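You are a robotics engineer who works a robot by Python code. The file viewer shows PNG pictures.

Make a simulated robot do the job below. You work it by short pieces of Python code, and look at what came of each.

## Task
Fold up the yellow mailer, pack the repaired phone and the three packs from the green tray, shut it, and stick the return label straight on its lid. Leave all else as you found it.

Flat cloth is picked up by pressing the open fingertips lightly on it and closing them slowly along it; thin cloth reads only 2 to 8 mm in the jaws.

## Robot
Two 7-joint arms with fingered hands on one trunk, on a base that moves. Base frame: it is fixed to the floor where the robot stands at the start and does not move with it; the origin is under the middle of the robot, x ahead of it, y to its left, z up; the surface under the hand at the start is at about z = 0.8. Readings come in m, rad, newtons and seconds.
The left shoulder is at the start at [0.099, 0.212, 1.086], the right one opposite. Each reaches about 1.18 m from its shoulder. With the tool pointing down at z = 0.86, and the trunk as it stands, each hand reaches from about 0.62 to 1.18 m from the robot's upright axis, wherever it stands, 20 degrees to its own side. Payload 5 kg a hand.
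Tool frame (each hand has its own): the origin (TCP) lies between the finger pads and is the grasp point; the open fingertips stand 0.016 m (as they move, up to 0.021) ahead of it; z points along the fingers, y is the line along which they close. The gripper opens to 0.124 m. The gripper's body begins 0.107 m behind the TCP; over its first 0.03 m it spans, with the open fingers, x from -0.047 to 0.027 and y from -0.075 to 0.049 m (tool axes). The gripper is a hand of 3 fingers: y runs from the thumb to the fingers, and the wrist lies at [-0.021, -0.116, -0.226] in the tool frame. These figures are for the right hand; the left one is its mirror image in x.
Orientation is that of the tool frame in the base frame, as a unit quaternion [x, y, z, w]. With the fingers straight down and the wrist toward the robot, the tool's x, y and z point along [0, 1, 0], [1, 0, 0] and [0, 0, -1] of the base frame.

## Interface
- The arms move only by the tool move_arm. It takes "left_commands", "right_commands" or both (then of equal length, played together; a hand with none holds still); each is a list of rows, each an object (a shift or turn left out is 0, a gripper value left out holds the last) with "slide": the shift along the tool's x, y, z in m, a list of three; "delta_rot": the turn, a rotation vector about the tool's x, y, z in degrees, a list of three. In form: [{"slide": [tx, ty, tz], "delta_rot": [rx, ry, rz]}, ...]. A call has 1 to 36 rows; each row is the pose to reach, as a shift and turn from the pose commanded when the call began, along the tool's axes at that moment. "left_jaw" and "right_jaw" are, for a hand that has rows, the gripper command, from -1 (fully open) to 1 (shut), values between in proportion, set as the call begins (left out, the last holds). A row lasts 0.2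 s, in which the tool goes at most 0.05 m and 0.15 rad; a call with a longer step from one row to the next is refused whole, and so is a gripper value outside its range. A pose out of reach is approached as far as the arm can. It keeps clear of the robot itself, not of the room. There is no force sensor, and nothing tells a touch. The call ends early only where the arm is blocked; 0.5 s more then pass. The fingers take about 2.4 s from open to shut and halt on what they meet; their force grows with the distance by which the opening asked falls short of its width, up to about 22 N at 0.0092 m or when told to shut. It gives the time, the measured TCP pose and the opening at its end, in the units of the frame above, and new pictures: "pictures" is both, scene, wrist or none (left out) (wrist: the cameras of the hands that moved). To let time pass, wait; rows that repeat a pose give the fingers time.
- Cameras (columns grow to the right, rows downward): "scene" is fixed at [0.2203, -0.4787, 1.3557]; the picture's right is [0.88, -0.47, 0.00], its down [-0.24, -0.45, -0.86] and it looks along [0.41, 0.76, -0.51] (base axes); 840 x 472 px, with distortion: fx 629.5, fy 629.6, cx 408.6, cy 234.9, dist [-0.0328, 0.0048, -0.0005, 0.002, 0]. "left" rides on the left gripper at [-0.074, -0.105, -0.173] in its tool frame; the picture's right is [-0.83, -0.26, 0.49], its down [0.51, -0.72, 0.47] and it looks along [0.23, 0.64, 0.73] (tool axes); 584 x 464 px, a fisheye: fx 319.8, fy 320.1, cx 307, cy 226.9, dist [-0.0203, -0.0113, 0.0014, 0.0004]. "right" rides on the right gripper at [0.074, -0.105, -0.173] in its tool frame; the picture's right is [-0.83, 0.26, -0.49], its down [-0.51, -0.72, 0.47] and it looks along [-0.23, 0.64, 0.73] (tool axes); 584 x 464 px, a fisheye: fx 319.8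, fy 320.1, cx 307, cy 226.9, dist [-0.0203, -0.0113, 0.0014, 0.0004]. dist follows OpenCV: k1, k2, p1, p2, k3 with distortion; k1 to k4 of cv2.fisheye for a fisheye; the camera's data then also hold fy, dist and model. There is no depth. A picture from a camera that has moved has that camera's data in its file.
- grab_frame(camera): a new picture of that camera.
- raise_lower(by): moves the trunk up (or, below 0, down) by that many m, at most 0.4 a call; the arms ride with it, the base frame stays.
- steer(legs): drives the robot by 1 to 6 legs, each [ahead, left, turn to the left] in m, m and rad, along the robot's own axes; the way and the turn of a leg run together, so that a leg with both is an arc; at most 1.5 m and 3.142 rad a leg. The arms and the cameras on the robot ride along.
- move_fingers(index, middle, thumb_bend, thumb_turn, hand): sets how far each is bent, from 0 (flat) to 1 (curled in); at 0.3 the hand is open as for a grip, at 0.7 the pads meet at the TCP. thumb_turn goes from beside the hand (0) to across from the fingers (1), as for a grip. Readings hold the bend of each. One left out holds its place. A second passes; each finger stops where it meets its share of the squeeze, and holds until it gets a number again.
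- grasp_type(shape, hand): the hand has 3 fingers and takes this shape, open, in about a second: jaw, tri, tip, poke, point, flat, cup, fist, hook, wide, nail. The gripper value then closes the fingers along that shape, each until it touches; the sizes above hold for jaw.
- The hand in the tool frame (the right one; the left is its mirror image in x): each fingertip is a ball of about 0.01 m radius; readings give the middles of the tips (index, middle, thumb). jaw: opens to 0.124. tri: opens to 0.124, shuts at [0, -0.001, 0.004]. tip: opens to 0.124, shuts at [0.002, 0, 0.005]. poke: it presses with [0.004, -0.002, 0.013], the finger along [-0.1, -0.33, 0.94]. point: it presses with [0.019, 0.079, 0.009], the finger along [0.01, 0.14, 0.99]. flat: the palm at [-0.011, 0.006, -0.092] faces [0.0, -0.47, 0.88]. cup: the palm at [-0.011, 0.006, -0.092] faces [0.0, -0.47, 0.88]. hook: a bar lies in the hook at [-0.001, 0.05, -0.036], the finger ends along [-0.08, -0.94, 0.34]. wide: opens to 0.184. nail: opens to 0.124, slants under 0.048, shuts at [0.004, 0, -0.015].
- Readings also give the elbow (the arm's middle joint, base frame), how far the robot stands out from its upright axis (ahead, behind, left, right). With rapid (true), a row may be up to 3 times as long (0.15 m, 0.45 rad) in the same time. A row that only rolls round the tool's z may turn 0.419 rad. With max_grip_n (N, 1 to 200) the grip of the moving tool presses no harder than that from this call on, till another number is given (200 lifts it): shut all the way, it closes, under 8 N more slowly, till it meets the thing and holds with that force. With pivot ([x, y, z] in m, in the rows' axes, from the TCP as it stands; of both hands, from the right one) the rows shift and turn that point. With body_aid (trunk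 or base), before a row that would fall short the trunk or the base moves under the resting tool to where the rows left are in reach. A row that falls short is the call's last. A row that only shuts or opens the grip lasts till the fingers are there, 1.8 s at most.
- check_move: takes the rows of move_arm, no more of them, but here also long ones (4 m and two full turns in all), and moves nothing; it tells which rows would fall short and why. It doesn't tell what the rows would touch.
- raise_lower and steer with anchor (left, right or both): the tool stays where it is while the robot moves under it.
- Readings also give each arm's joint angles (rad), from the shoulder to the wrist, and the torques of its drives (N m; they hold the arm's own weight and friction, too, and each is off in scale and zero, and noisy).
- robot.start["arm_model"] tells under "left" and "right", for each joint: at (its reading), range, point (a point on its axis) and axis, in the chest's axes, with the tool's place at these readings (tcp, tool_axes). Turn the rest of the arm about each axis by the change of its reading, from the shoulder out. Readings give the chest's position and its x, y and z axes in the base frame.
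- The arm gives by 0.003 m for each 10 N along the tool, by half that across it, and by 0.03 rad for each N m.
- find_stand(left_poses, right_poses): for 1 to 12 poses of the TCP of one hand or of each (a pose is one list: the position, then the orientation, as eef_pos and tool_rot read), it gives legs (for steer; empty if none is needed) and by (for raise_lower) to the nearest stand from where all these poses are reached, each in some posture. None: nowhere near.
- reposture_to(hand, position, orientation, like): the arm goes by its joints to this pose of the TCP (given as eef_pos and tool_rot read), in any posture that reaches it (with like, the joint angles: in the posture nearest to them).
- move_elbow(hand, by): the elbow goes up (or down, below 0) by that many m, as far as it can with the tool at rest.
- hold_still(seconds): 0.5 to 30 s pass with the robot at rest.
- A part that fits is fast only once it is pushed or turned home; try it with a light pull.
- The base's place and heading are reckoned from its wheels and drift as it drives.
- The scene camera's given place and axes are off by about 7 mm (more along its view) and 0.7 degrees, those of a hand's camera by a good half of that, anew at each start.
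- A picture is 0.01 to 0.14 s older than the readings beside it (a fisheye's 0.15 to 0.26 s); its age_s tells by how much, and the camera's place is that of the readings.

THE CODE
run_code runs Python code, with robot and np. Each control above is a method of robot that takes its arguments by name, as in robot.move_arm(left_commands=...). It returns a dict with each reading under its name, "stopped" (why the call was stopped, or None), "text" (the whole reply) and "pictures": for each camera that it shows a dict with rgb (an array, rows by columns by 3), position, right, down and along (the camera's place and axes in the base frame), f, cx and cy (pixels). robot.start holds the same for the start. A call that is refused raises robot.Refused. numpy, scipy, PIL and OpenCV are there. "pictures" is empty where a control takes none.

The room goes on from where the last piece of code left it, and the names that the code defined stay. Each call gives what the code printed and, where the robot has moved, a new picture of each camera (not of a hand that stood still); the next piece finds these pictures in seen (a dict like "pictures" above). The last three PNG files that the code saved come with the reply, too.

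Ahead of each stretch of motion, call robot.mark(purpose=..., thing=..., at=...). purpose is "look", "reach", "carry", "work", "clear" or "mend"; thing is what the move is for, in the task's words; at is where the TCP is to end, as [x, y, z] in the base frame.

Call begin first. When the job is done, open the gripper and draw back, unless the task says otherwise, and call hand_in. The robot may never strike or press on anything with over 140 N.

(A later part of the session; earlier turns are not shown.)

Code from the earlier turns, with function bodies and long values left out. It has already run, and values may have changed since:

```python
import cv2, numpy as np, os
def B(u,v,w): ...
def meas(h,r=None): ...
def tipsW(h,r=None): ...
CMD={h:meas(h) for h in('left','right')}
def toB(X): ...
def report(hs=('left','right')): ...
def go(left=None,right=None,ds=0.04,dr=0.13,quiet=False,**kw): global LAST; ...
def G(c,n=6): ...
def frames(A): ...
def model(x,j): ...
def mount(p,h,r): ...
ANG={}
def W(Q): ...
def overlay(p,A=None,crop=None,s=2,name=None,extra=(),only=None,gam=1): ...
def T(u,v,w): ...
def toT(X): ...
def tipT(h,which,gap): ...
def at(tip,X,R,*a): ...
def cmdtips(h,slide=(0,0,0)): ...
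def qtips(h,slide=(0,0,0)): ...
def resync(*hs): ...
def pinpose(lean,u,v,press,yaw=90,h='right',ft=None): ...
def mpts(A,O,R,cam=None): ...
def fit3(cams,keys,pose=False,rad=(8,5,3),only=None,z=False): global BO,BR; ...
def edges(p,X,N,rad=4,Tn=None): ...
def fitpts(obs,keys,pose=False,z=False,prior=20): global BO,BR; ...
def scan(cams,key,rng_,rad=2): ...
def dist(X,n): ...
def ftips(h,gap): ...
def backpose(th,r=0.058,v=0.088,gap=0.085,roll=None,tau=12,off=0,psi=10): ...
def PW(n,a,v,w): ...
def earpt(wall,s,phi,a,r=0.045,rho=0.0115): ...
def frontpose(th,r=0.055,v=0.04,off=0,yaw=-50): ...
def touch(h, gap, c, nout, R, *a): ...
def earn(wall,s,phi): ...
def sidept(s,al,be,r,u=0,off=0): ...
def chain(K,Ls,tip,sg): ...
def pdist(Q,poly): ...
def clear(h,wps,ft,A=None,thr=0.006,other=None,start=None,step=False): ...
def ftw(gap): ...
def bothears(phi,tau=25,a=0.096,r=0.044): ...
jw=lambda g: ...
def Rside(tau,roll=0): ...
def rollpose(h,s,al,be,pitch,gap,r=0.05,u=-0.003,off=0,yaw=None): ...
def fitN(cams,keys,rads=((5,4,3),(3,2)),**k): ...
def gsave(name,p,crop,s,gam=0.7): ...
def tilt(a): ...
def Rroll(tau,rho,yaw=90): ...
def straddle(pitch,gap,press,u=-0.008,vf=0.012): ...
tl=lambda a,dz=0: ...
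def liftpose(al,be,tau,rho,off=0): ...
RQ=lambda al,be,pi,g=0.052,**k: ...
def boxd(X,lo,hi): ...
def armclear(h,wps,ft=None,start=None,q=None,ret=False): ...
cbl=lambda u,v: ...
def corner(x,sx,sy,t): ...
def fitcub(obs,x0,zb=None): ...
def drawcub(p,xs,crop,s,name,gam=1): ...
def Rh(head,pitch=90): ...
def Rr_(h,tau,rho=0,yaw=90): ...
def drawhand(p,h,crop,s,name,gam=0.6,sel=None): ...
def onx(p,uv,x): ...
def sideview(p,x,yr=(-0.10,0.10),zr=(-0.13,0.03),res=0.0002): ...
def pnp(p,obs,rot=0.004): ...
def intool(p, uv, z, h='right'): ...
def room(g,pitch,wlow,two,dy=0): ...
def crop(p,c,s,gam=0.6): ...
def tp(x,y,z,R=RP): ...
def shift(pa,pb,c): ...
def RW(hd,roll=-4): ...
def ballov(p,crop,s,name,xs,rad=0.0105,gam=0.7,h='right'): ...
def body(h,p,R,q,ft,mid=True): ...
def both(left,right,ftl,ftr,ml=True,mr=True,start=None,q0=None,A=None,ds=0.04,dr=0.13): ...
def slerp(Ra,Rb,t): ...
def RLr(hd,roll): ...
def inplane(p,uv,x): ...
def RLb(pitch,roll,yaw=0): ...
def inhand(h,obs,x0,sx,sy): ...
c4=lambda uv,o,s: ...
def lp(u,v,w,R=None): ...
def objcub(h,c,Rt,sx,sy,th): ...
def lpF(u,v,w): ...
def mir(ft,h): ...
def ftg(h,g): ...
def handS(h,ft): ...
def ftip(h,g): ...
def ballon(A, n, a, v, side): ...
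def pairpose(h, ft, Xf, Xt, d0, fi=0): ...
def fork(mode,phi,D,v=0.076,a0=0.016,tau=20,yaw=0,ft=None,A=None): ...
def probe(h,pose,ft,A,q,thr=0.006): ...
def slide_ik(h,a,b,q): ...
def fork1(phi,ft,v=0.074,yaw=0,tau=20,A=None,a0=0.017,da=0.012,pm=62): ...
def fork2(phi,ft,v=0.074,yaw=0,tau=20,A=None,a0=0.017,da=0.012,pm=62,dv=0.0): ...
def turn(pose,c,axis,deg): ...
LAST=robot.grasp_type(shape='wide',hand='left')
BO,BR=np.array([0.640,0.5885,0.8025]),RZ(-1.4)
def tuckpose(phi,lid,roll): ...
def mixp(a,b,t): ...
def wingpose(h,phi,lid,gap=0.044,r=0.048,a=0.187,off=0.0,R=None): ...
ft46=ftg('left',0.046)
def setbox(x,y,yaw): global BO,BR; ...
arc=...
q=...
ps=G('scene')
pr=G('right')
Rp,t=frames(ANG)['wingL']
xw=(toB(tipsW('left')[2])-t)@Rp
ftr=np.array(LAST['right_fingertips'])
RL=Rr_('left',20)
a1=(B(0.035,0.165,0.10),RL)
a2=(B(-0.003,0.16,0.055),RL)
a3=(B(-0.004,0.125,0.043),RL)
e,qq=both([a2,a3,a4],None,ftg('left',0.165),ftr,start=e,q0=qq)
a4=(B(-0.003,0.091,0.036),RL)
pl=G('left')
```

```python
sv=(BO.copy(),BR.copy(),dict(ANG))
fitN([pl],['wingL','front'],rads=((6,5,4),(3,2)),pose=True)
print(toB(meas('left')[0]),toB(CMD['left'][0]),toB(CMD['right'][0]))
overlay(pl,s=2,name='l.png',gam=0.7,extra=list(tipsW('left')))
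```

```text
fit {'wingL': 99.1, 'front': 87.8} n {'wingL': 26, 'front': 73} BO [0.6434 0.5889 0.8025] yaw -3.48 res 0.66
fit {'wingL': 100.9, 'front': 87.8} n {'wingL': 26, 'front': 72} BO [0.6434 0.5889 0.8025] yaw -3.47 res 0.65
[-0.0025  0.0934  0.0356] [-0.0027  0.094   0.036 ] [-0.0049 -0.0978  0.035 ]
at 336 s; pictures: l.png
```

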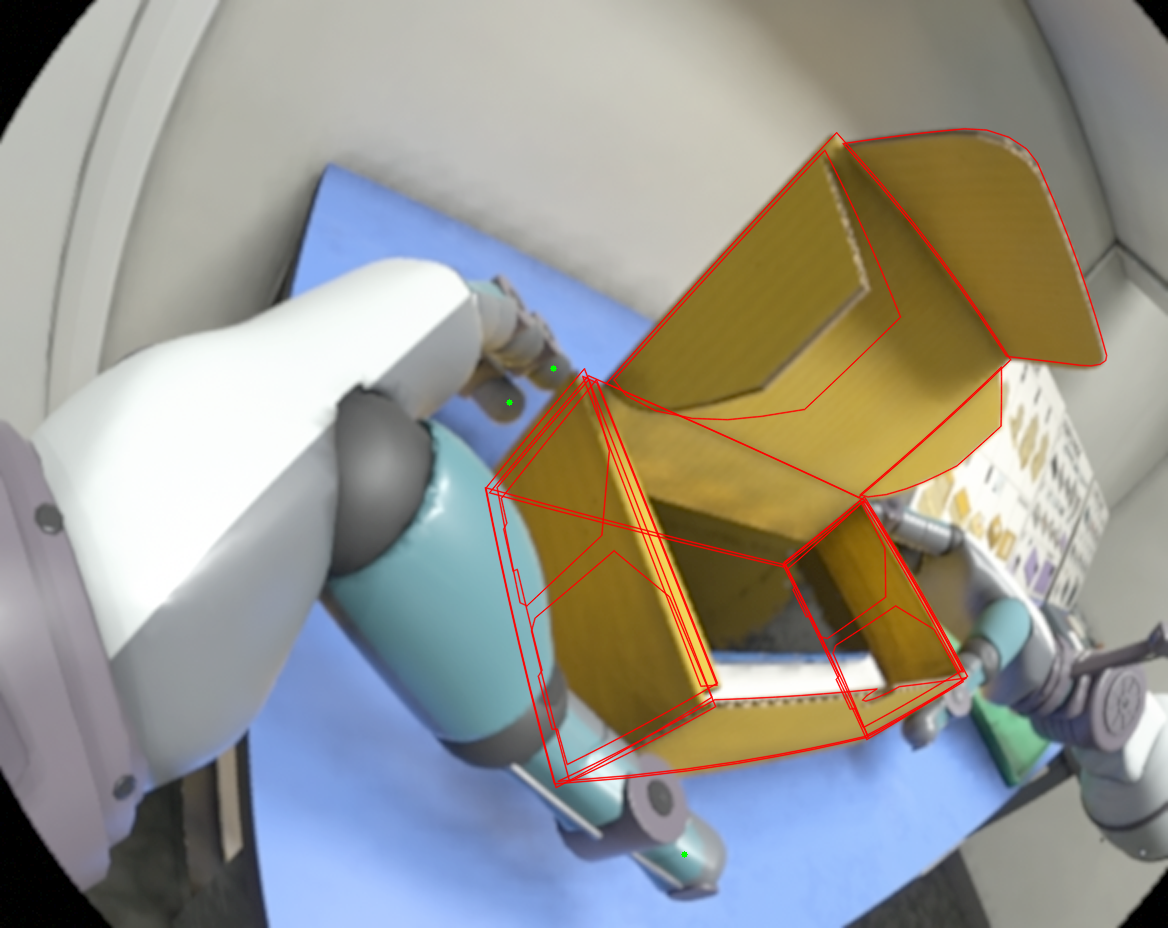

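```python
ANG['wingL']=83
pVL=(B(-0.003,0.089,0.036),RL)
robot.mark(purpose='reach',thing='yellow mailer, left end',at=pVL[0].tolist())
go(left=[pVL+(0.005,),pVL,pVL,pVL],left_jaw=1,max_grip_n=200)
pl=G('left');ps=G('scene')
fitN([pl,ps],['front'],rads=((5,4),(3,2)),pose=True)
print(LAST['left_fingertips']);report()
overlay(pl,s=2,name='l.png',gam=0.7,extra=list(tipsW('left')))
```

```text
t 337.1 stopped: None
left tcp [0.6455 0.6778 0.8356] B [-0.0033  0.0889  0.0331] err mm [-0.3 -0.1 -2.9] rot err deg [ 0.1  -0.04 -0.  ] gap 0.1424 bend [0.25, 0.28, 0.04, 1.0]
   tipsB [[0.0801, 0.0897, 0.0416], [0.0726, 0.0927, 0.017], [-0.0856, 0.0915, 0.0341]] q [1.637, 0.935, -1.262, 1.873, 1.471, -0.232, 1.086] tau [21.57, 6.84, 31.02, 4.01, 0.11, 1.98, -0.29] elbow [0.2436, 1.2271, 0.93]
fit {'front': 88.0} n {'front': 136} BO [0.6432 0.5918 0.8025] yaw -3.27 res 0.62
fit {'front': 88.0} n {'front': 139} BO [0.6432 0.5918 0.8025] yaw -3.27 res 0.59
[[-0.0077, 0.0834, -0.0037], [0.0165, 0.0759, 0.002], [-0.0001, -0.0823, -0.0029]]
t 337.1 stopped: None
left tcp [0.6455 0.6778 0.8356] B [-0.0026  0.086   0.0331] err mm [-0.3 -0.1 -2.9] rot err deg [ 0.1  -0.04 -0.  ] gap 0.1424 bend [0.25, 0.28, 0.04, 1.0]
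   tipsB [[0.0808, 0.0866, 0.0416], [0.0733, 0.0896, 0.017], [-0.0849, 0.0889, 0.0341]] q [1.637, 0.935, -1.262, 1.873, 1.471, -0.232, 1.086] tau [21.57, 6.84, 31.02, 4.01, 0.11, 1.98, -0.29] elbow [0.2436, 1.2271, 0.93]
right tcp [0.6341 0.4903 0.8398] B [-0.0033 -0.1018  0.0373] err mm [ 1.5 -1.3  2.3] rot err deg [ 0.07 -0.29 -0.1 ] gap 0.1229 bend [0.27, 0.28, 0.32, 0.98]
   tipsB [[0.077, -0.0953, 0.0455], [0.0737, -0.0999, 0.022], [-0.0699, -0.1009, 0.0352]] q [1.447, 1.136, -1.056, 1.902, 1.939, -0.258, 0.614] tau [26.28, 19.13, 14.78, 3.39, 0.35, 0.32, -0.49] elbow [0.1551, 0.0143, 0.9442]
at 337 s; pictures: scene, left, l.png
```

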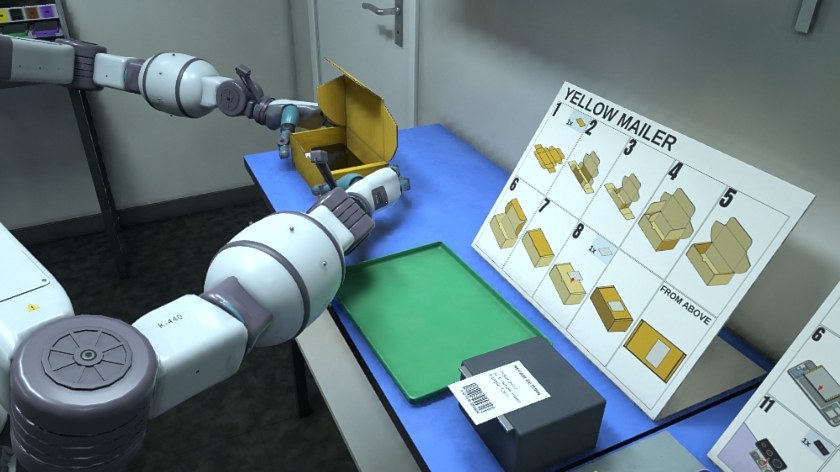

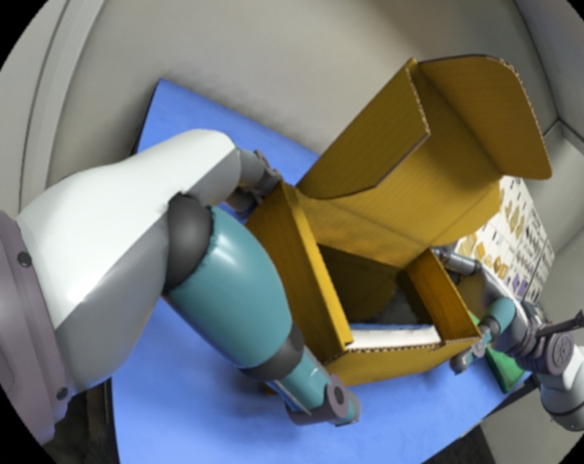

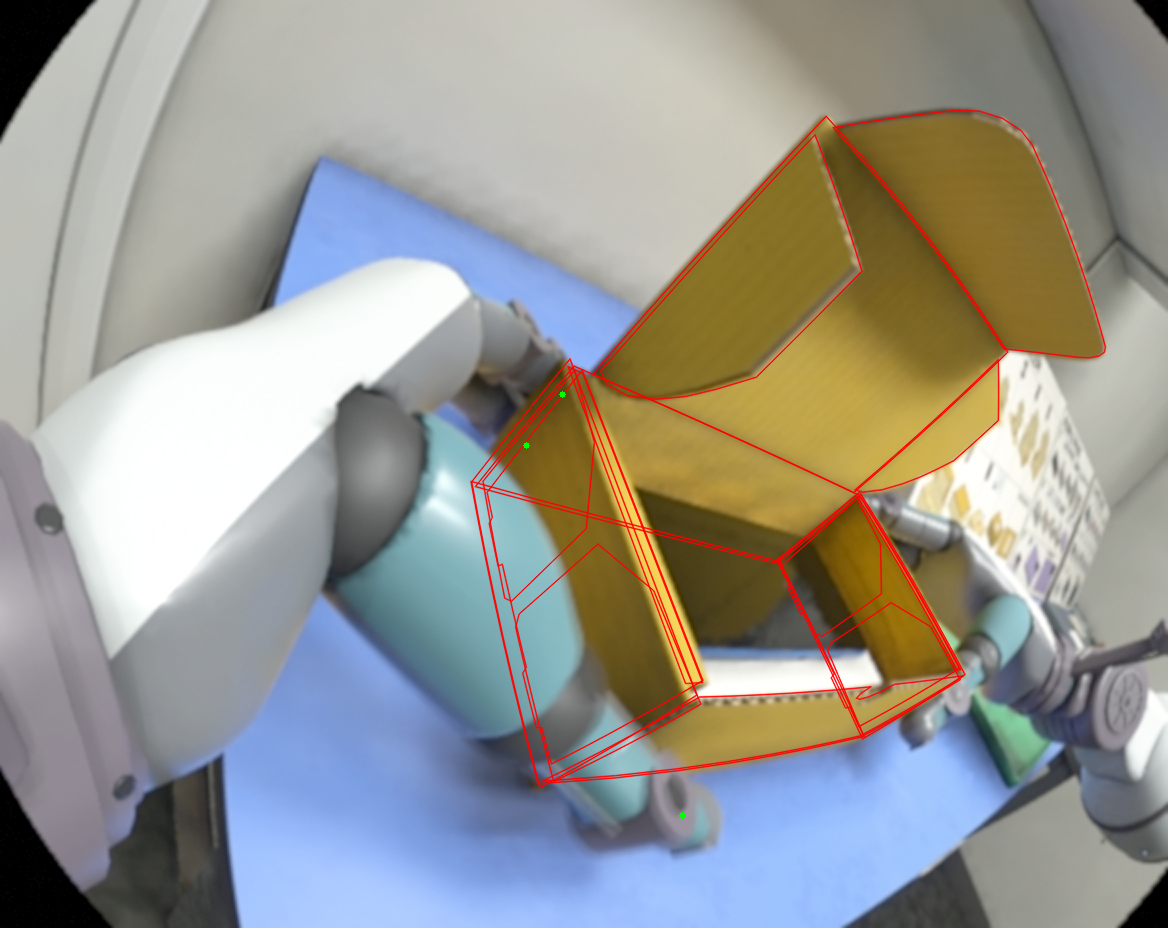

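```python
pl=G('left');ps=G('scene');pr=G('right')
fitN([pl,ps,pr],['front','lid','tuck'],rads=((5,4),(3,2)),pose=True)
overlay(pl,s=2,name='l.png',gam=0.7)
RS={'left':Rr_('left',20),'right':Rr_('right',20)};RR=RS['right']
ftl=ftg('left',0.13)
b1=(B(-0.004,-0.135,0.044),RR);b2=(B(0.015,-0.175,0.07),RR)
wA,A=wingpose('right',0,0,gap=0.046,off=0.012)
b3=(wA[0]+BR@np.array([-0.02,-0.045,-0.005]),RR);b4=(wA[0]+BR@np.array([0.002,-0.022,0.004]),RR)
e,qq=both(None,[b1,b2],ftl,ftg('right',0.15))
for g in (0.15,0.046): e2,q2=both(None,[b3,b4,wA],ftl,ftg('right',g),start=e,q0=qq)
q=q2['right'];ftR46=ftg('right',0.046)
for phi,lid in[(0,3),(20,6),(45,7),(70,7),(90,5),(105,3),(120,1),(135,0),(150,-2),(165,-3)]:
    w,A=wingpose('right',phi,lid,gap=0.046);q,m,o=probe('right',w,ftR46,A,q,0.008);print(phi,toB(w[0]).round(4),m,o)
```

```text
fit {'front': 88.5, 'lid': 0.3, 'tuck': 50.5} n {'front': 205, 'lid': 85, 'tuck': 155} BO [0.6428 0.5928 0.8025] yaw -2.96 res 0.71
fit {'front': 88.5, 'lid': 0.3, 'tuck': 50.4} n {'front': 197, 'lid': 81, 'tuck': 154} BO [0.6428 0.5929 0.8025] yaw -2.93 res 0.64
{'left': 1, 'right': 3} {'l-table': (12, 'middletip', 0), 'l-base': (12, 'middletip', 0), 'l-front': (-7, 'thumb2', 0), 'l-back': (-4, 'index2', 0), 'l-lid': (7, 'index2', 0), 'l-earFL': (-7, 'thumb2', 0), 'l-earBL': (-4, 'index2', 0), 'l-wingL': (9, 'index2', 0), 'l-outL': (-8, 'thumb2', 0), 'l-stripL': (4, 'index2', 0), 'l-inL': (-2, 'thumb2', 0), 'r-table': (22, 'middletip', 0), 'r-back': (23, 'indextip', 0), 'r-earBR': (24, 'indextip', 0), 'r-wingR': (24, 'indextip', 0), 'r-outR': (20, 'indextip', 0), 'r-stripR': (25, 'indextip', 0), 'r-inR': (28, 'indextip', 0)} margins {'left': np.float64(0.64), 'right': np.float64(0.61)} {'left': [1.64, 0.94, -1.26, 1.88, 1.48, -0.24, 1.09], 'right':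 [1.38, 1.2, -0.9, 1.84, 2.13, -0.37, 0.47]}
{'left': 1, 'right': 5} {'l-table': (12, 'middletip', 0), 'l-base': (12, 'middletip', 0), 'l-front': (-7, 'thumb2', 0), 'l-back': (-4, 'index2', 0), 'l-lid': (7, 'index2', 0), 'l-earFL': (-7, 'thumb2', 0), 'l-earBL': (-4, 'index2', 0), 'l-wingL': (9, 'index2', 0), 'l-outL': (-8, 'thumb2', 0), 'l-stripL': (4, 'index2', 0), 'l-inL': (-2, 'thumb2', 0), 'r-card': (11, 'palm', 2), 'r-wingR': (15, 'thumbtip', 4)} margins {'left': np.float64(0.64), 'right': np.float64(0.74)} {'left': [1.64, 0.94, -1.26, 1.88, 1.48, -0.24, 1.09], 'right': [1.62, 1.01, -0.97, 1.61, 2.01, -0.52, 0.59]}
{'left': 1, 'right': 5} {'l-table': (12, 'middletip', 0), 'l-base': (12, 'middletip', 0), 'l-front': (-7, 'thumb2', 0), 'l-back': (-4, 'index2', 0), 'l-lid': (7, 'index2', 0), 'l-earFL': (-7, 'thumb2', 0), 'l-earBL': (-4, 'index2', 0), 'l-wingL': (9, 'index2', 0), 'l-outL': (-8, 'thumb2', 0), 'l-stripL': (4, 'index2', 0), 'l-inL': (-2, 'thumb2', 0), 'r-card': (11, 'palm', 2), 'r-wingR': (3, 'thumb2', 4)} margins {'left': np.float64(0.64), 'right': np.float64(0.74)} {'left': [1.64, 0.94, -1.26, 1.88, 1.48, -0.24, 1.09], 'right': [1.62, 1.01, -0.97, 1.61, 2.01, -0.52, 0.59]}
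0 [ 0.102  -0.1478  0.1264] m 0.86 e 0.000 [(-7, 'thumbtip', 'wingR'), (-5, 'thumb2', 'wingR')]
20 [ 0.082  -0.1488  0.1248] m 0.80 e 0.000 [(-2, 'thumbtip', 'wingR'), (1, 'thumb2', 'wingR')]
45 [ 0.0609 -0.1419  0.1219] m 0.74 e 0.000 [(0, 'thumbtip', 'wingR')]
70 [ 0.0457 -0.1271  0.1199] m 0.68 e 0.000 [(0, 'thumbtip', 'wingR')]
90 [ 0.0407 -0.1114  0.1209] m 0.66 e 0.000 [(0, 'thumbtip', 'wingR'), (7, 'indextip', 'lid'), (8, 'indextip', 'wingR')]
105 [ 0.0411 -0.0985  0.1226] m 0.65 e 0.000 [(0, 'thumbtip', 'wingR'), (4, 'middletip', 'lid'), (4, 'middletip', 'wingR'), (5, 'indextip', 'lid'), (6, 'indextip', 'wingR')]
120 [ 0.0451 -0.0858  0.1245] m 0.65 e 0.000 [(0, 'thumbtip', 'wingR'), (6, 'middletip', 'lid'), (7, 'indextip', 'lid')]
135 [ 0.0513 -0.074   0.1254] m 0.66 e 0.000 [(0, 'thumbtip', 'wingR')]
150 [ 0.0614 -0.064   0.1266] m 0.69 e 0.000 [(0, 'thumbtip', 'wingR')]
165 [ 0.0728 -0.0564  0.1267] m 0.72 e 0.000 [(0, 'thumbtip', 'wingR')]
at 337 s; pictures: l.png
```

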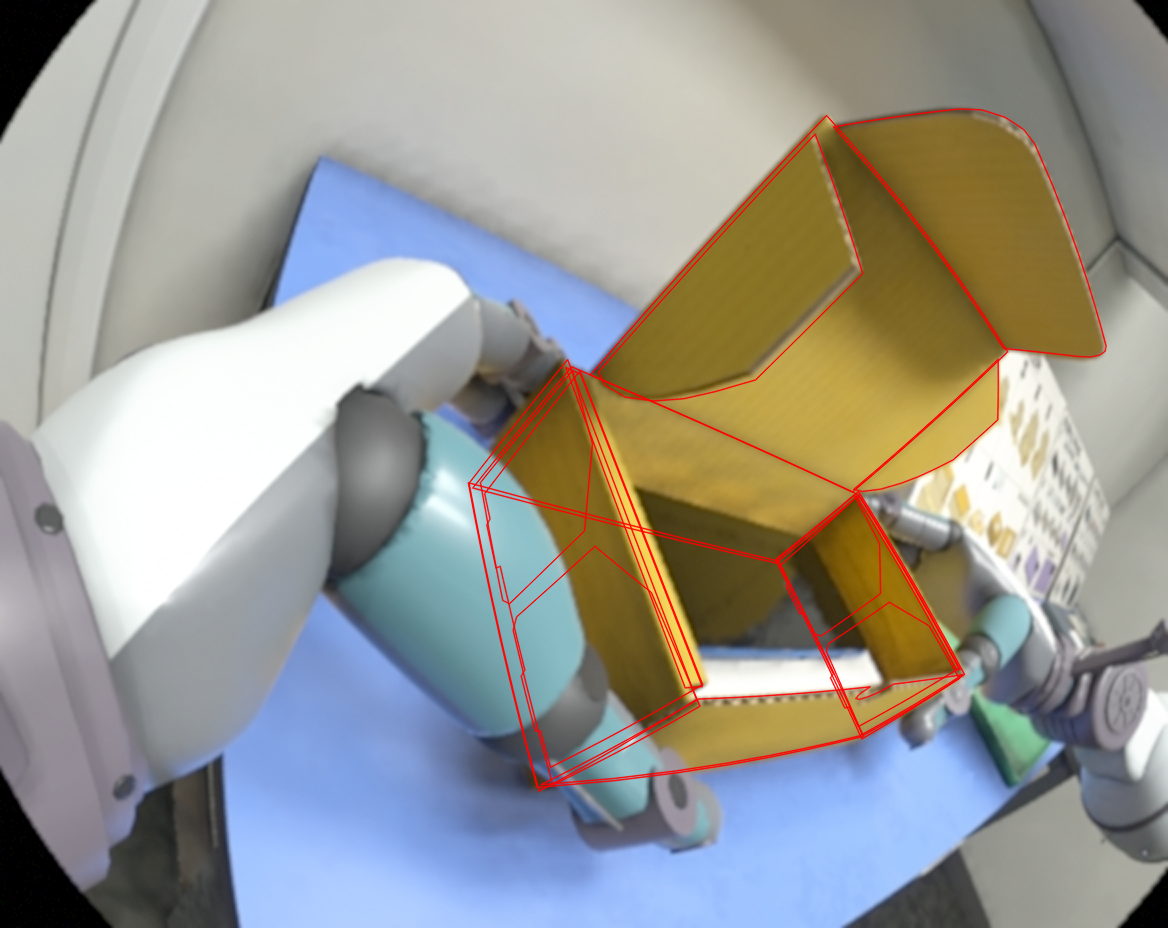

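```python
b1=(B(-0.003,-0.140,0.045),RR);b2=(B(0.03,-0.166,0.058),RR);b3=(B(0.118,-0.166,0.085),RR);b4=(B(0.120,-0.158,0.122),RR)
e,qq=both(None,[b1],ftl,ftg('right',0.15))
for g in (0.15,0.10,0.046): e2,q2=both(None,[b2,b3],ftl,ftg('right',g),start=e,q0=qq)
e3,q3=both(None,[b4,wA],ftl,ftg('right',0.046),start=e2,q0=q2)
```

```text
{'left': 1, 'right': 1} {'l-table': (12, 'middletip', 0), 'l-base': (12, 'middletip', 0), 'l-front': (-7, 'thumb2', 0), 'l-back': (-4, 'index2', 0), 'l-lid': (7, 'index2', 0), 'l-earFL': (-7, 'thumb2', 0), 'l-earBL': (-4, 'index2', 0), 'l-wingL': (9, 'index2', 0), 'l-outL': (-8, 'thumb2', 0), 'l-stripL': (4, 'index2', 0), 'l-inL': (-2, 'thumb2', 0), 'r-table': (23, 'middletip', 0), 'r-back': (28, 'indextip', 0), 'r-earBR': (29, 'indextip', 0), 'r-wingR': (26, 'indextip', 0), 'r-outR': (25, 'indextip', 0), 'r-stripR': (29, 'indextip', 0)} margins {'left': np.float64(0.64), 'right': np.float64(0.61)} {'left': [1.64, 0.94, -1.26, 1.88, 1.48, -0.24, 1.09], 'right': [1.4, 1.19, -0.99, 1.9, 2.02, -0.28, 0.55]}
{'left': 1, 'right': 5} {'l-table': (12, 'middletip', 0), 'l-base': (12, 'middletip', 0), 'l-front': (-7, 'thumb2', 0), 'l-back': (-4, 'index2', 0), 'l-lid': (7, 'index2', 0), 'l-earFL': (-7, 'thumb2', 0), 'l-earBL': (-4, 'index2', 0), 'l-wingL': (9, 'index2', 0), 'l-outL': (-8, 'thumb2', 0), 'l-stripL': (4, 'index2', 0), 'l-inL': (-2, 'thumb2', 0), 'r-card': (25, 'palm', 4), 'r-table': (29, 'middletip', 0), 'r-wingR': (29, 'thumbtip', 4)} margins {'left': np.float64(0.64), 'right': np.float64(0.66)} {'left': [1.64, 0.94, -1.26, 1.88, 1.48, -0.24, 1.09], 'right': [1.54, 1.0, -0.92, 1.56, 2.08, -0.52, 0.46]}
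{'left': 1, 'right': 5} {'l-table': (12, 'middletip', 0), 'l-base': (12, 'middletip', 0), 'l-front': (-7, 'thumb2', 0), 'l-back': (-4, 'index2', 0), 'l-lid': (7, 'index2', 0), 'l-earFL': (-7, 'thumb2', 0), 'l-earBL': (-4, 'index2', 0), 'l-wingL': (9, 'index2', 0), 'l-outL': (-8, 'thumb2', 0), 'l-stripL': (4, 'index2', 0), 'l-inL': (-2, 'thumb2', 0), 'r-card': (25, 'palm', 4), 'r-table': (27, 'middletip', 0), 'r-back': (30, 'indextip', 0), 'r-wingR': (14, 'thumbtip', 4), 'r-outR': (27, 'indextip', 0), 'r-stripR': (29, 'indextip', 0)} margins {'left': np.float64(0.64), 'right': np.float64(0.66)} {'left': [1.64, 0.94, -1.26, 1.88, 1.48, -0.24, 1.09], 'right': [1.54, 1.0, -0.92, 1.56, 2.08, -0.52, 0.46]}
{'left': 1, 'right': 5} {'l-table': (12, 'middletip', 0), 'l-base': (12, 'middletip', 0), 'l-front': (-7, 'thumb2', 0), 'l-back': (-4, 'index2', 0), 'l-lid': (7, 'index2', 0), 'l-earFL': (-7, 'thumb2', 0), 'l-earBL': (-4, 'index2', 0), 'l-wingL': (9, 'index2', 0), 'l-outL': (-8, 'thumb2', 0), 'l-stripL': (4, 'index2', 0), 'l-inL': (-2, 'thumb2', 0), 'r-card': (25, 'palm', 4), 'r-table': (27, 'middletip', 0), 'r-wingR': (20, 'thumbtip', 3), 'r-outR': (25, 'indextip', 0), 'r-stripR': (27, 'indextip', 0)} margins {'left': np.float64(0.64), 'right': np.float64(0.66)} {'left': [1.64, 0.94, -1.26, 1.88, 1.48, -0.24, 1.09], 'right': [1.54, 1.0, -0.92, 1.56, 2.08, -0.52, 0.46]}
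{'left': 1, 'right': 2} {'l-table': (12, 'middletip', 0), 'l-base': (12, 'middletip', 0), 'l-front': (-7, 'thumb2', 0), 'l-back': (-4, 'index2', 0), 'l-lid': (7, 'index2', 0), 'l-earFL': (-7, 'thumb2', 0), 'l-earBL': (-4, 'index2', 0), 'l-wingL': (9, 'index2', 0), 'l-outL': (-8, 'thumb2', 0), 'l-stripL': (4, 'index2', 0), 'l-inL': (-2, 'thumb2', 0), 'r-card': (30, 'wrist', 0), 'r-wingR': (3, 'thumb2', 1)} margins {'left': np.float64(0.64), 'right': np.float64(0.82)} {'left': [1.64, 0.94, -1.26, 1.88, 1.48, -0.24, 1.09], 'right': [1.63, 1.01, -0.97, 1.61, 2.01, -0.51, 0.59]}
at 337 s; pictures: none, as the robot has not moved
```

```python
robot.mark(purpose='clear',thing='yellow mailer, right end',at=b1[0].tolist())
go(right=[CMD['right'],(B(-0.004,-0.108,0.038),RR,0.01),b1+(0.02,)],right_jaw=jw(0.152),quiet=True)
robot.mark(purpose='reach',thing='right wing of the mailer lid',at=b3[0].tolist())
go(right=[b2+(0.025,),b3+(0.018,)],right_jaw=jw(0.046))
report(['left'])
pl=G('left');ps=G('scene');pr=G('right')
fitN([pl,ps,pr],['front','lid','tuck','back'],rads=((8,6,4),(3,2)),pose=True)
overlay(ps,crop=(150,0,600,330),s=2.4,name='s.png',gam=0.8)
overlay(pl,s=2,name='l.png',gam=0.7)
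overlay(pr,s=2,name='r.png',gam=0.7,extra=list(tipsW('right')))
```

```text
t 341.9 stopped: None
right tcp [0.7514 0.4201 0.8881] B [ 0.1173 -0.167   0.0856] err mm [-0.7 -0.9  0.6] rot err deg [0.01 0.13 0.05] gap 0.053 bend [0.54, 0.55, 0.5, 1.0]
   tipsB [[0.1513, -0.1593, 0.0914], [0.1505, -0.1673, 0.0697], [0.0791, -0.1636, 0.0838]] q [1.541, 1.005, -0.923, 1.569, 2.089, -0.522, 0.457] tau [34.96, 18.94, 16.22, 4.36, 0.85, 0.91, -0.31] elbow [0.2125, 0.0483, 0.9322]
t 341.9 stopped: None
left tcp [0.6455 0.6777 0.8356] B [-0.0016  0.0849  0.0331] err mm [-0.3 -0.2 -2.9] rot err deg [-0.2  -0.45  0.1 ] gap 0.1201 bend [0.28, 0.29, 0.36, 0.97]
   tipsB [[0.0763, 0.0831, 0.0419], [0.0713, 0.0849, 0.0176], [-0.0729, 0.0838, 0.0316]] q [1.649, 0.939, -1.278, 1.876, 1.475, -0.22, 1.086] tau [22.15, 7.57, 30.3, 3.58, 0.23, 1.82, -0.21] elbow [0.2416, 1.2255, 0.9309]
fit {'front': 86.1, 'lid': -1.2, 'tuck': 51.8, 'back': 91.6} n {'front': 167, 'lid': 91, 'tuck': 101, 'back': 39} BO [0.6452 0.589  0.8025] yaw -3.40 res 0.77
fit {'front': 86.2, 'lid': -1.4, 'tuck': 52.4, 'back': 91.7} n {'front': 163, 'lid': 83, 'tuck': 109, 'back': 15} BO [0.6451 0.5892 0.8025] yaw -3.35 res 0.65
at 342 s; pictures: scene, right, left, s.png, l.png, r.png
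```

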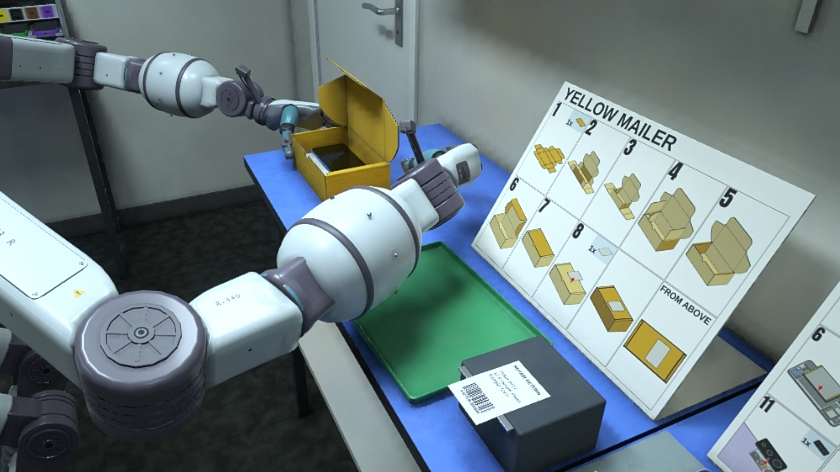

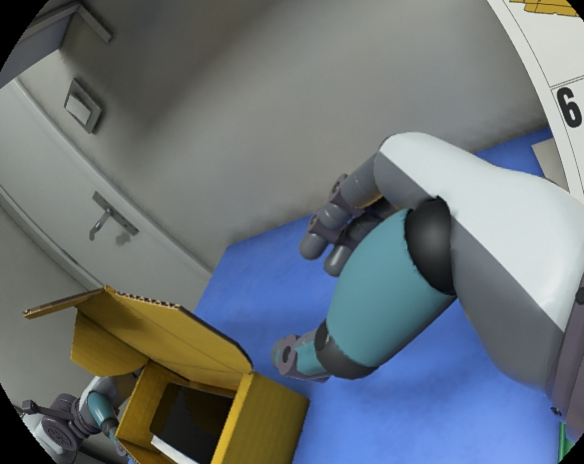

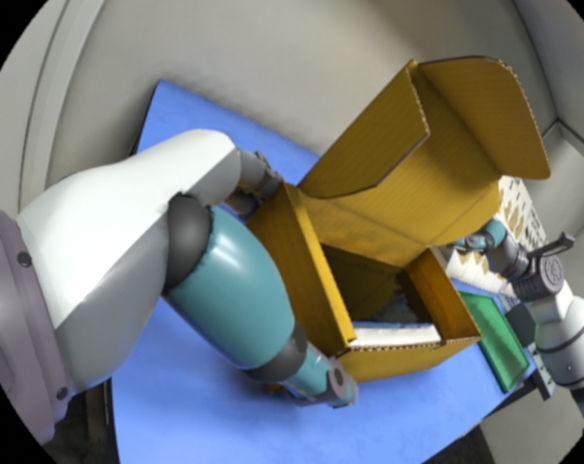

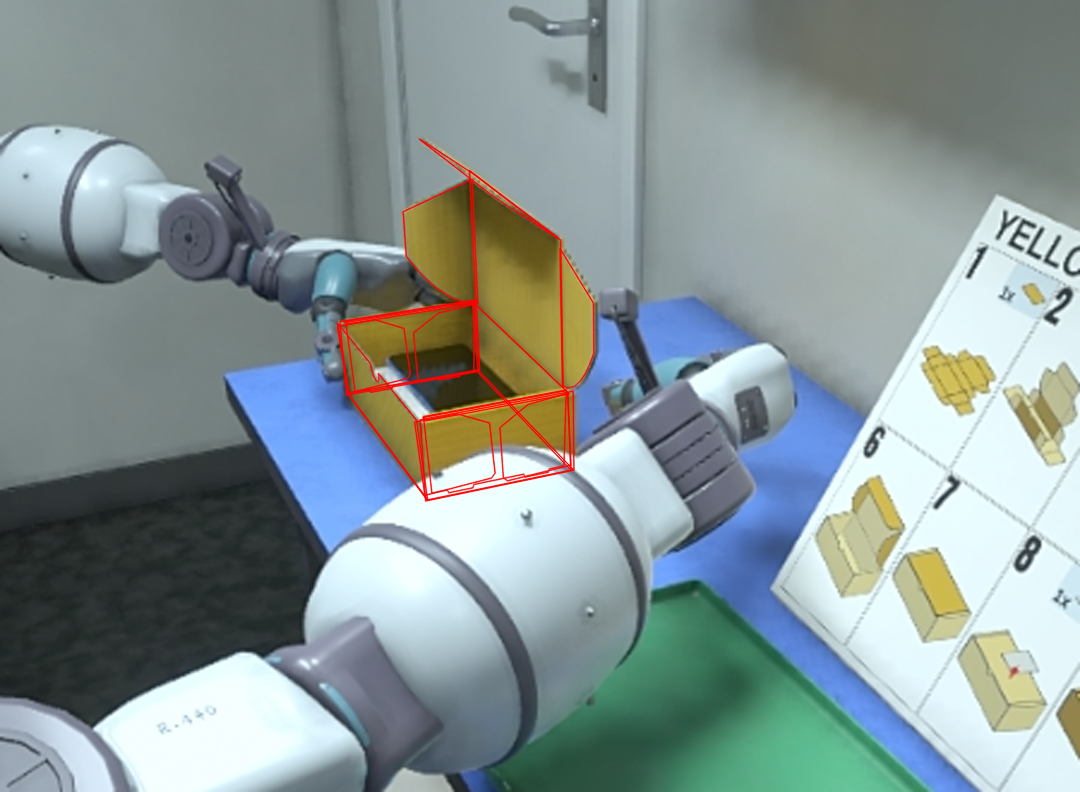

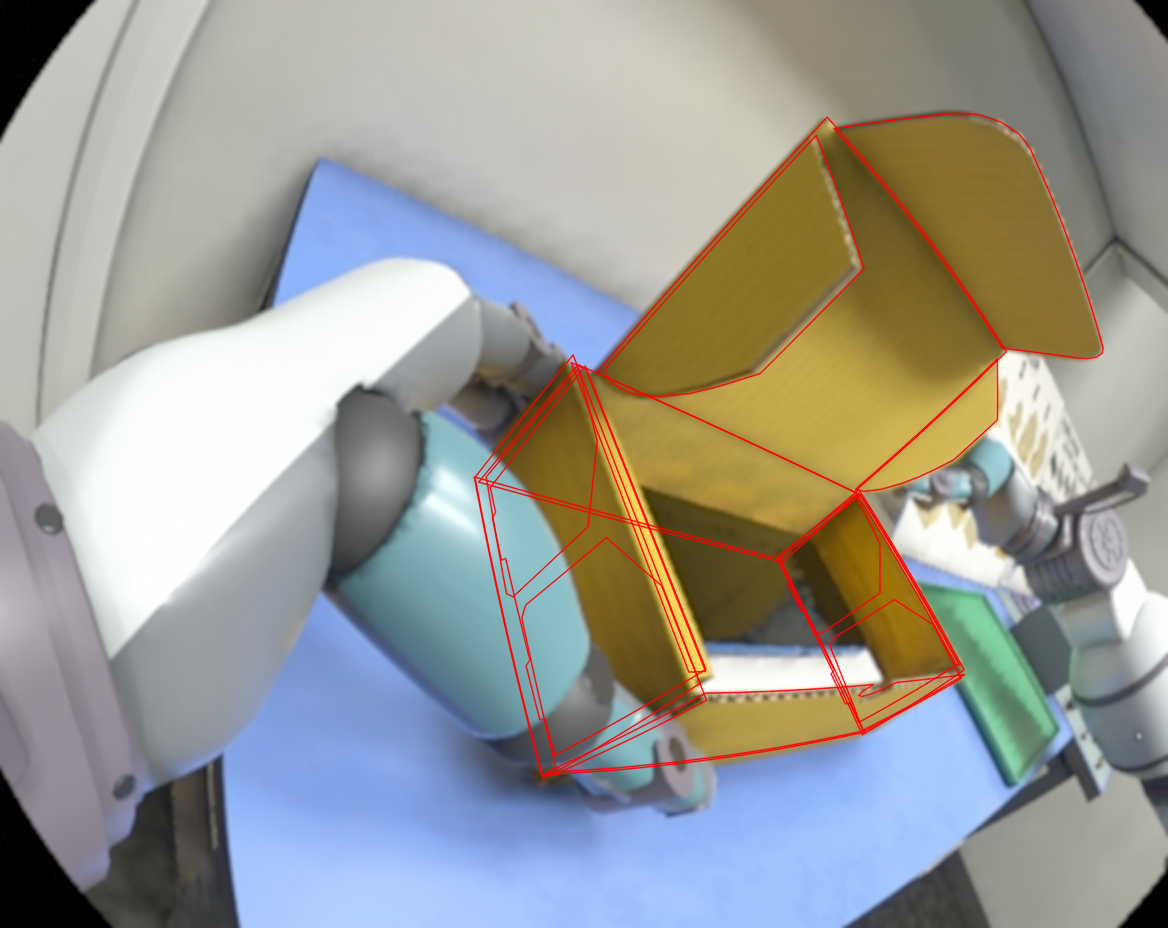

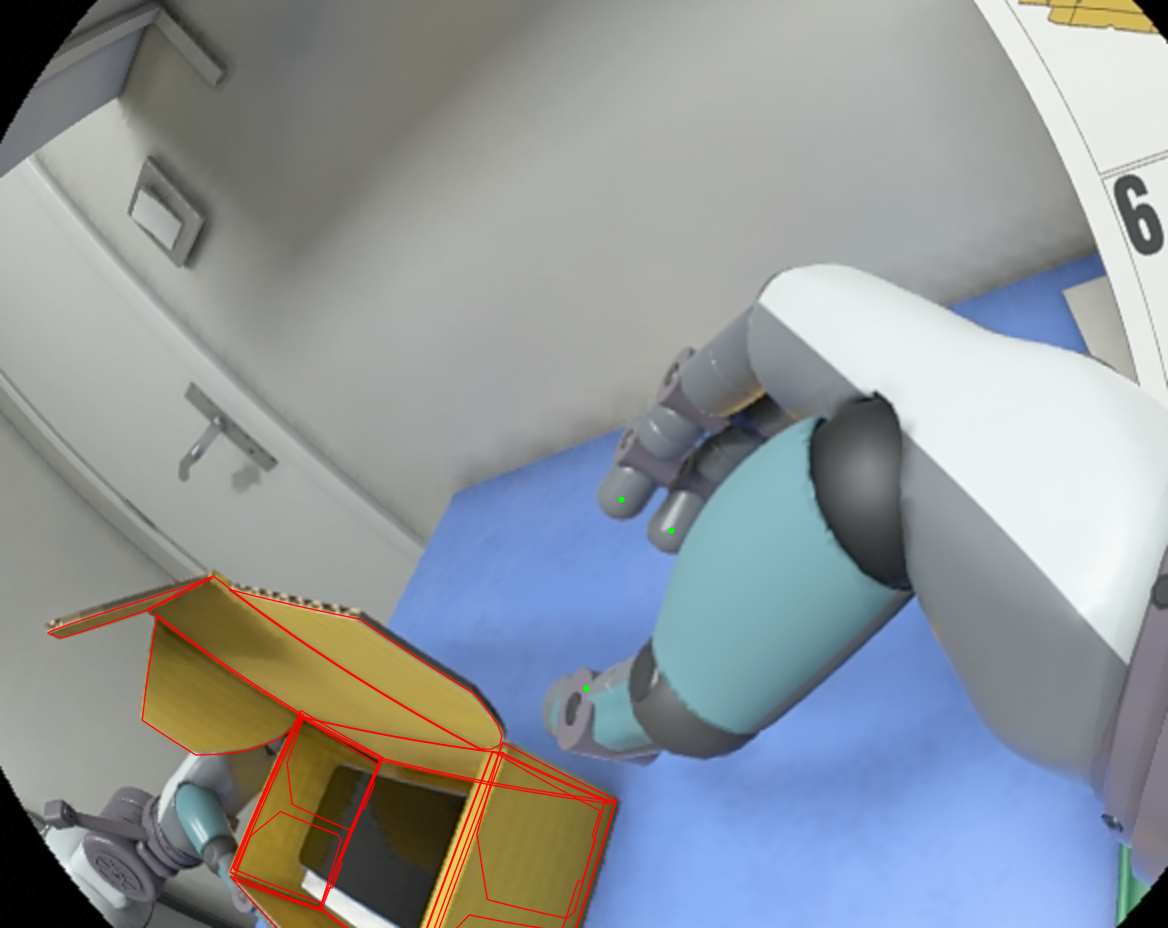

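```python
ANG['back']=90.5;ANG['lid']=0;ANG['front']=87.5
RS={'left':Rr_('left',20),'right':Rr_('right',20)};RR=RS['right']
wA,A=wingpose('right',0,0,gap=0.05,off=0.012,r=0.046)
b4=(wA[0]+BR@np.array([0.003,-0.008,-0.012]),RR)
arc=[wingpose('right',phi,lid,gap=0.048,r=0.045,a=0.189)[0]+(0.014,) for phi,lid in[(0,2),(20,5),(40,7.5),(60,8),(75,6.5),(90,4.5),(105,2.5),(120,0.5),(135,-1),(148,-3)]]
print(toB(wA[0]),[toB(w[0]).round(3).tolist() for w in arc])
robot.mark(purpose='reach',thing='right wing of the mailer lid',at=wA[0].tolist())
go(right=[b4+(0.02,),wA+(0.02,)],quiet=True);print(LAST['right_fingertips'])
robot.mark(purpose='work',thing='right wing of the mailer lid',at=arc[-1][0].tolist())
go(right=arc)
pl=G('left');ps=G('scene');pr=G('right')
ANG['wingR']=145;ANG['lid']=-2
fitN([pl,ps],['lid','tuck'],rads=((8,6,4),(3,2)),pose=True)
overlay(ps,crop=(150,0,600,330),s=2.4,name='s.png',gam=0.8)
overlay(pl,s=2,name='l.png',gam=0.7)
overlay(pr,s=2,name='r.png',gam=0.7,extra=list(tipsW('right')))
```

```text
[ 0.119  -0.1458  0.126 ] [[0.104, -0.145, 0.128], [0.085, -0.146, 0.127], [0.067, -0.142, 0.124], [0.053, -0.132, 0.122], [0.048, -0.123, 0.122], [0.045, -0.111, 0.124], [0.045, -0.099, 0.125], [0.049, -0.087, 0.127], [0.055, -0.076, 0.128], [0.064, -0.068, 0.129]]
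[[0.008, 0.0332, 0.0055], [-0.015, 0.0332, 0.0051], [0.0005, -0.0336, 0.0034]]
t 346.3 stopped: None
right tcp [0.7031 0.5192 0.9316] B [ 0.062  -0.0665  0.1291] err mm [-1.8  1.4 -0.1] rot err deg [0.13 0.07 0.14] gap 0.0455 bend [0.55, 0.55, 0.55, 1.0]
   tipsB [[0.0951, -0.0585, 0.1347], [0.0951, -0.0667, 0.1132], [0.0273, -0.0628, 0.1285]] q [1.73, 1.045, -1.166, 1.822, 1.672, -0.342, 1.018] tau [34.61, 13.52, 17.46, 2.21, 0.38, 1.69, -0.36] elbow [0.2217, 0.0399, 0.9767]
fit {'lid': -1.5, 'tuck': 52.3} n {'lid': 63, 'tuck': 83} BO [0.643  0.5887 0.8025] yaw -3.43 res 0.60
fit {'lid': -1.4, 'tuck': 52.3} n {'lid': 63, 'tuck': 85} BO [0.643  0.5887 0.8025] yaw -3.43 res 0.55
at 346 s; pictures: scene, right, s.png, l.png, r.png
```

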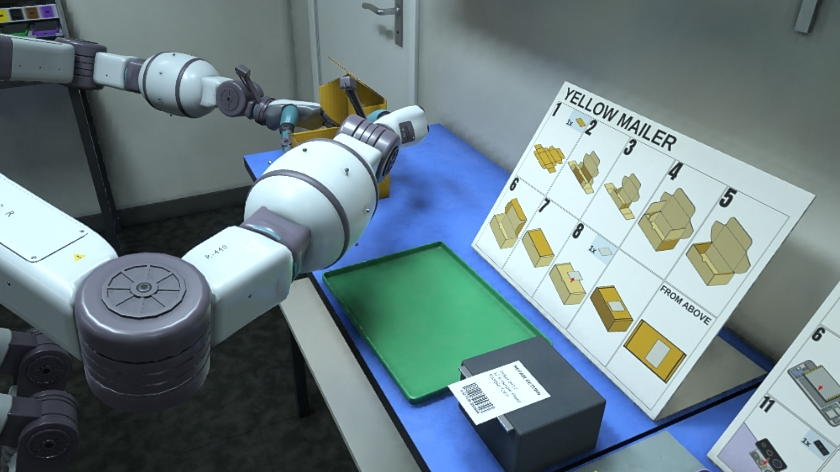

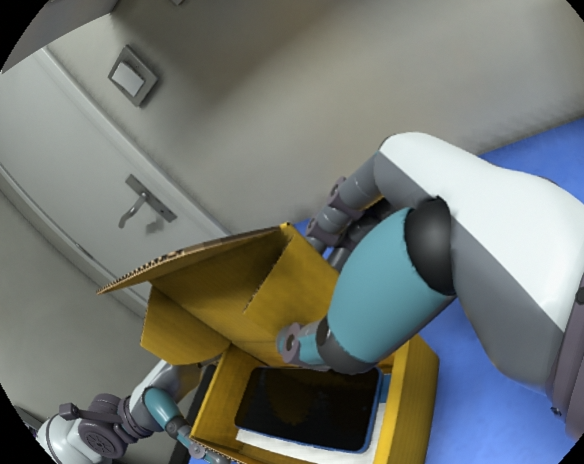

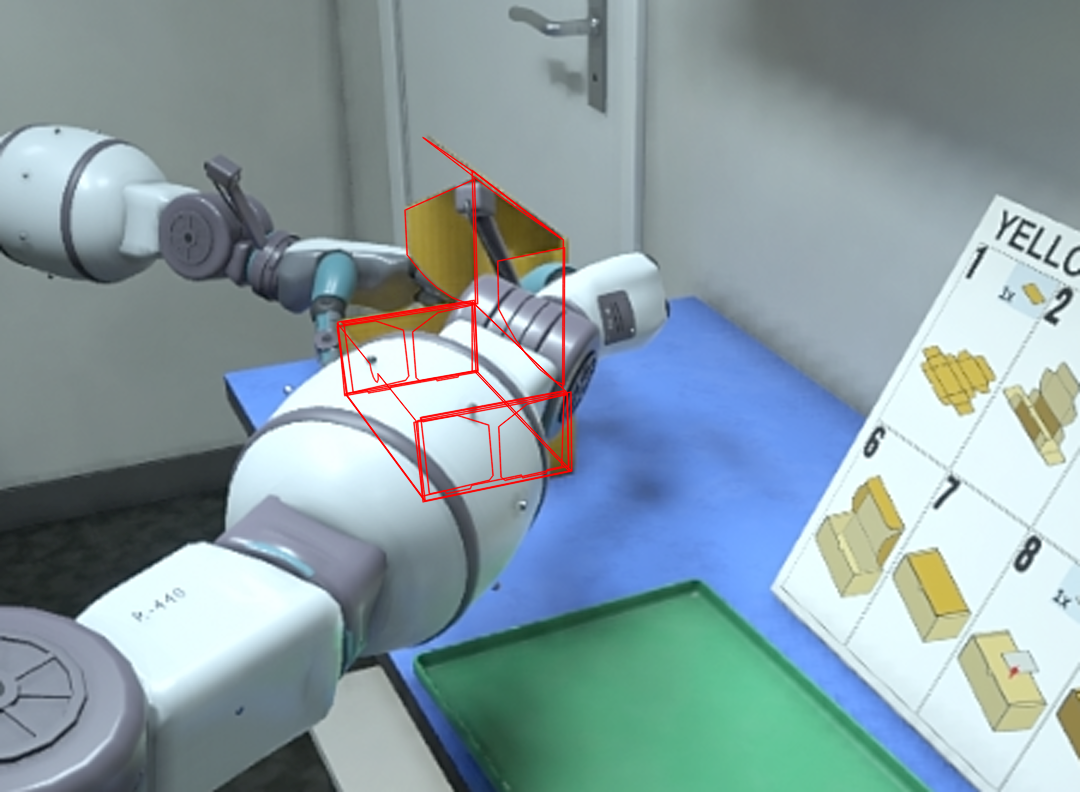

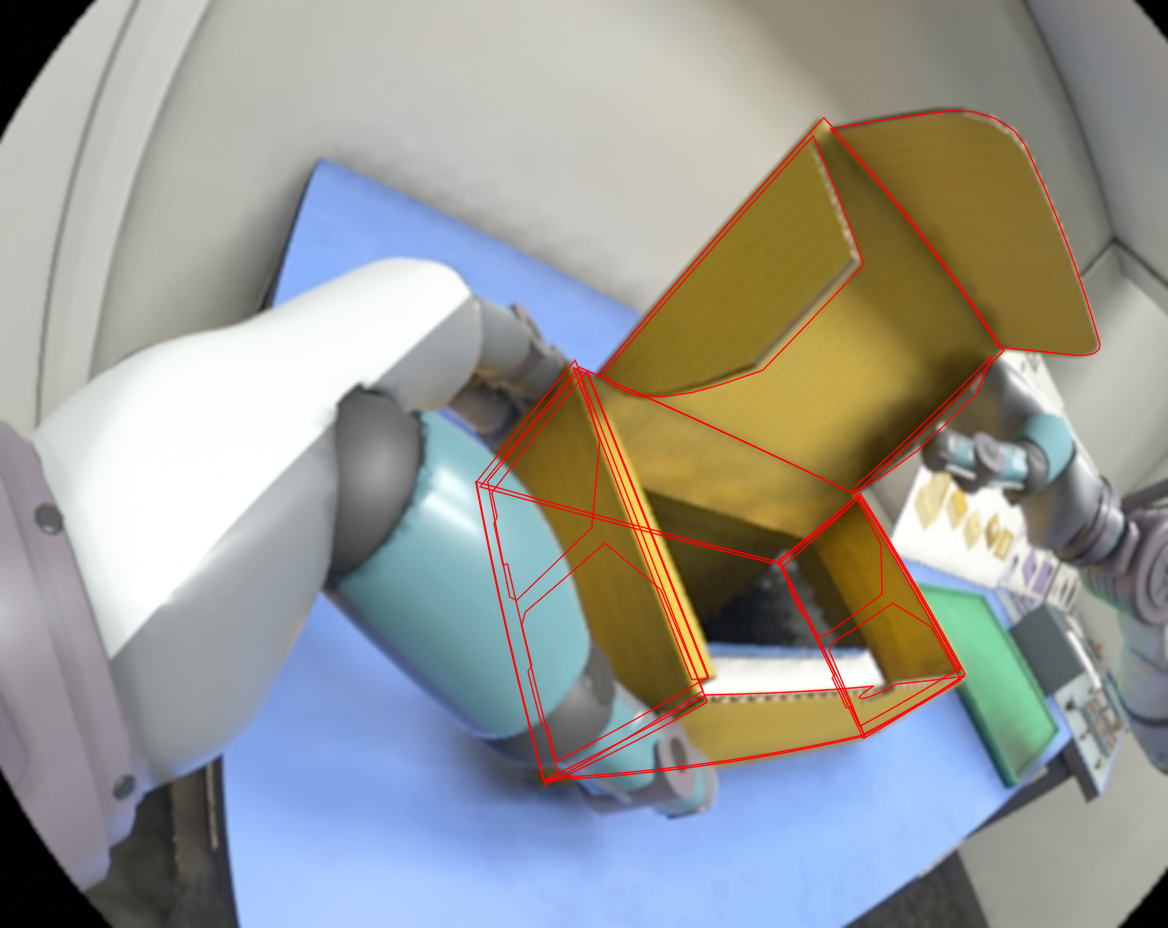

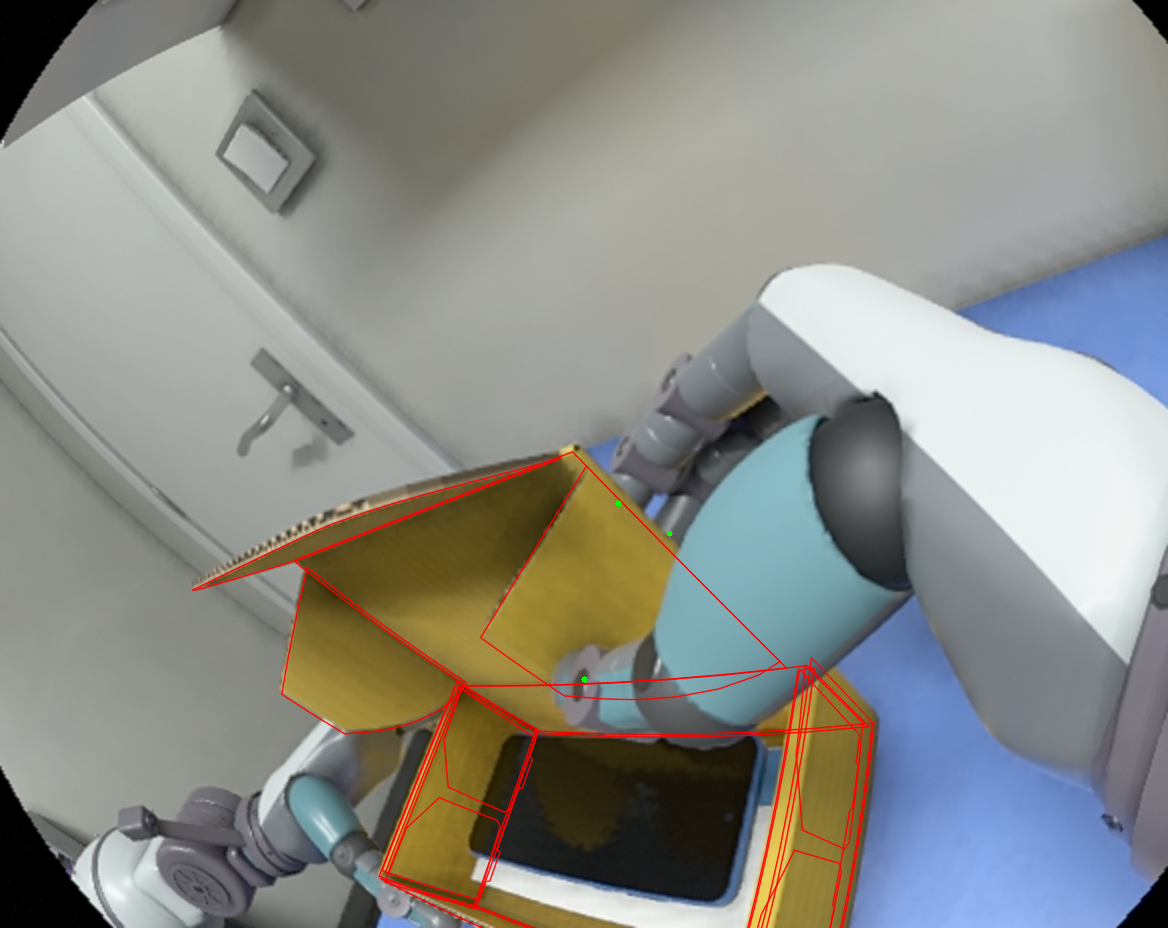

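```python
gsave('l0.png',pl,(410,160,540,270),7)
p,R=CMD['right'];wE=(p+BR@np.array([0.0148,0.0065,0.0]),R)
robot.mark(purpose='work',thing='right wing of the mailer lid',at=wE[0].tolist())
go(right=[(p+BR@np.array([0.007,0.0042,0.0]),R,0.01),wE+(0.01,)])
pl=G('left');ps=G('scene');pr=G('right')
ANG['wingR']=164
fitN([pl,ps],['lid','tuck'],rads=((6,4),(3,2)),pose=True)
Rp,t=frames(ANG)['wingR'];xw=(toB(tipsW('right')[2])-t)@Rp;print(xw)
overlay(pl,crop=(410,160,540,270),s=7,name='l.png',gam=0.7,only=['wingR'])
overlay(pr,s=2,name='r.png',gam=0.7,only=['wingR','lid'])
```

```text
t 347.3 stopped: None
right tcp [0.7196 0.5246 0.9318] B [ 0.0803 -0.0594  0.1293] err mm [-0.5  1.1  0.1] rot err deg [0.13 0.07 0.14] gap 0.0464 bend [0.55, 0.55, 0.54, 1.0]
   tipsB [[0.1135, -0.0514, 0.1349], [0.1135, -0.0596, 0.1134], [0.0457, -0.0571, 0.1279]] q [1.735, 1.009, -1.159, 1.778, 1.679, -0.356, 1.0] tau [36.45, 13.51, 17.38, 1.75, 0.31, 1.7, -0.32] elbow [0.2357, 0.0485, 0.9693]
fit {'lid': -3.8, 'tuck': 52.6} n {'lid': 69, 'tuck': 63} BO [0.6432 0.5887 0.8025] yaw -3.38 res 0.51
fit {'lid': -3.8, 'tuck': 52.6} n {'lid': 70, 'tuck': 63} BO [0.6434 0.5886 0.8025] yaw -3.35 res 0.46
[ 0.1895 -0.1387 -0.0088]
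at 347 s; pictures: scene, right, l0.png, l.png, r.png
```

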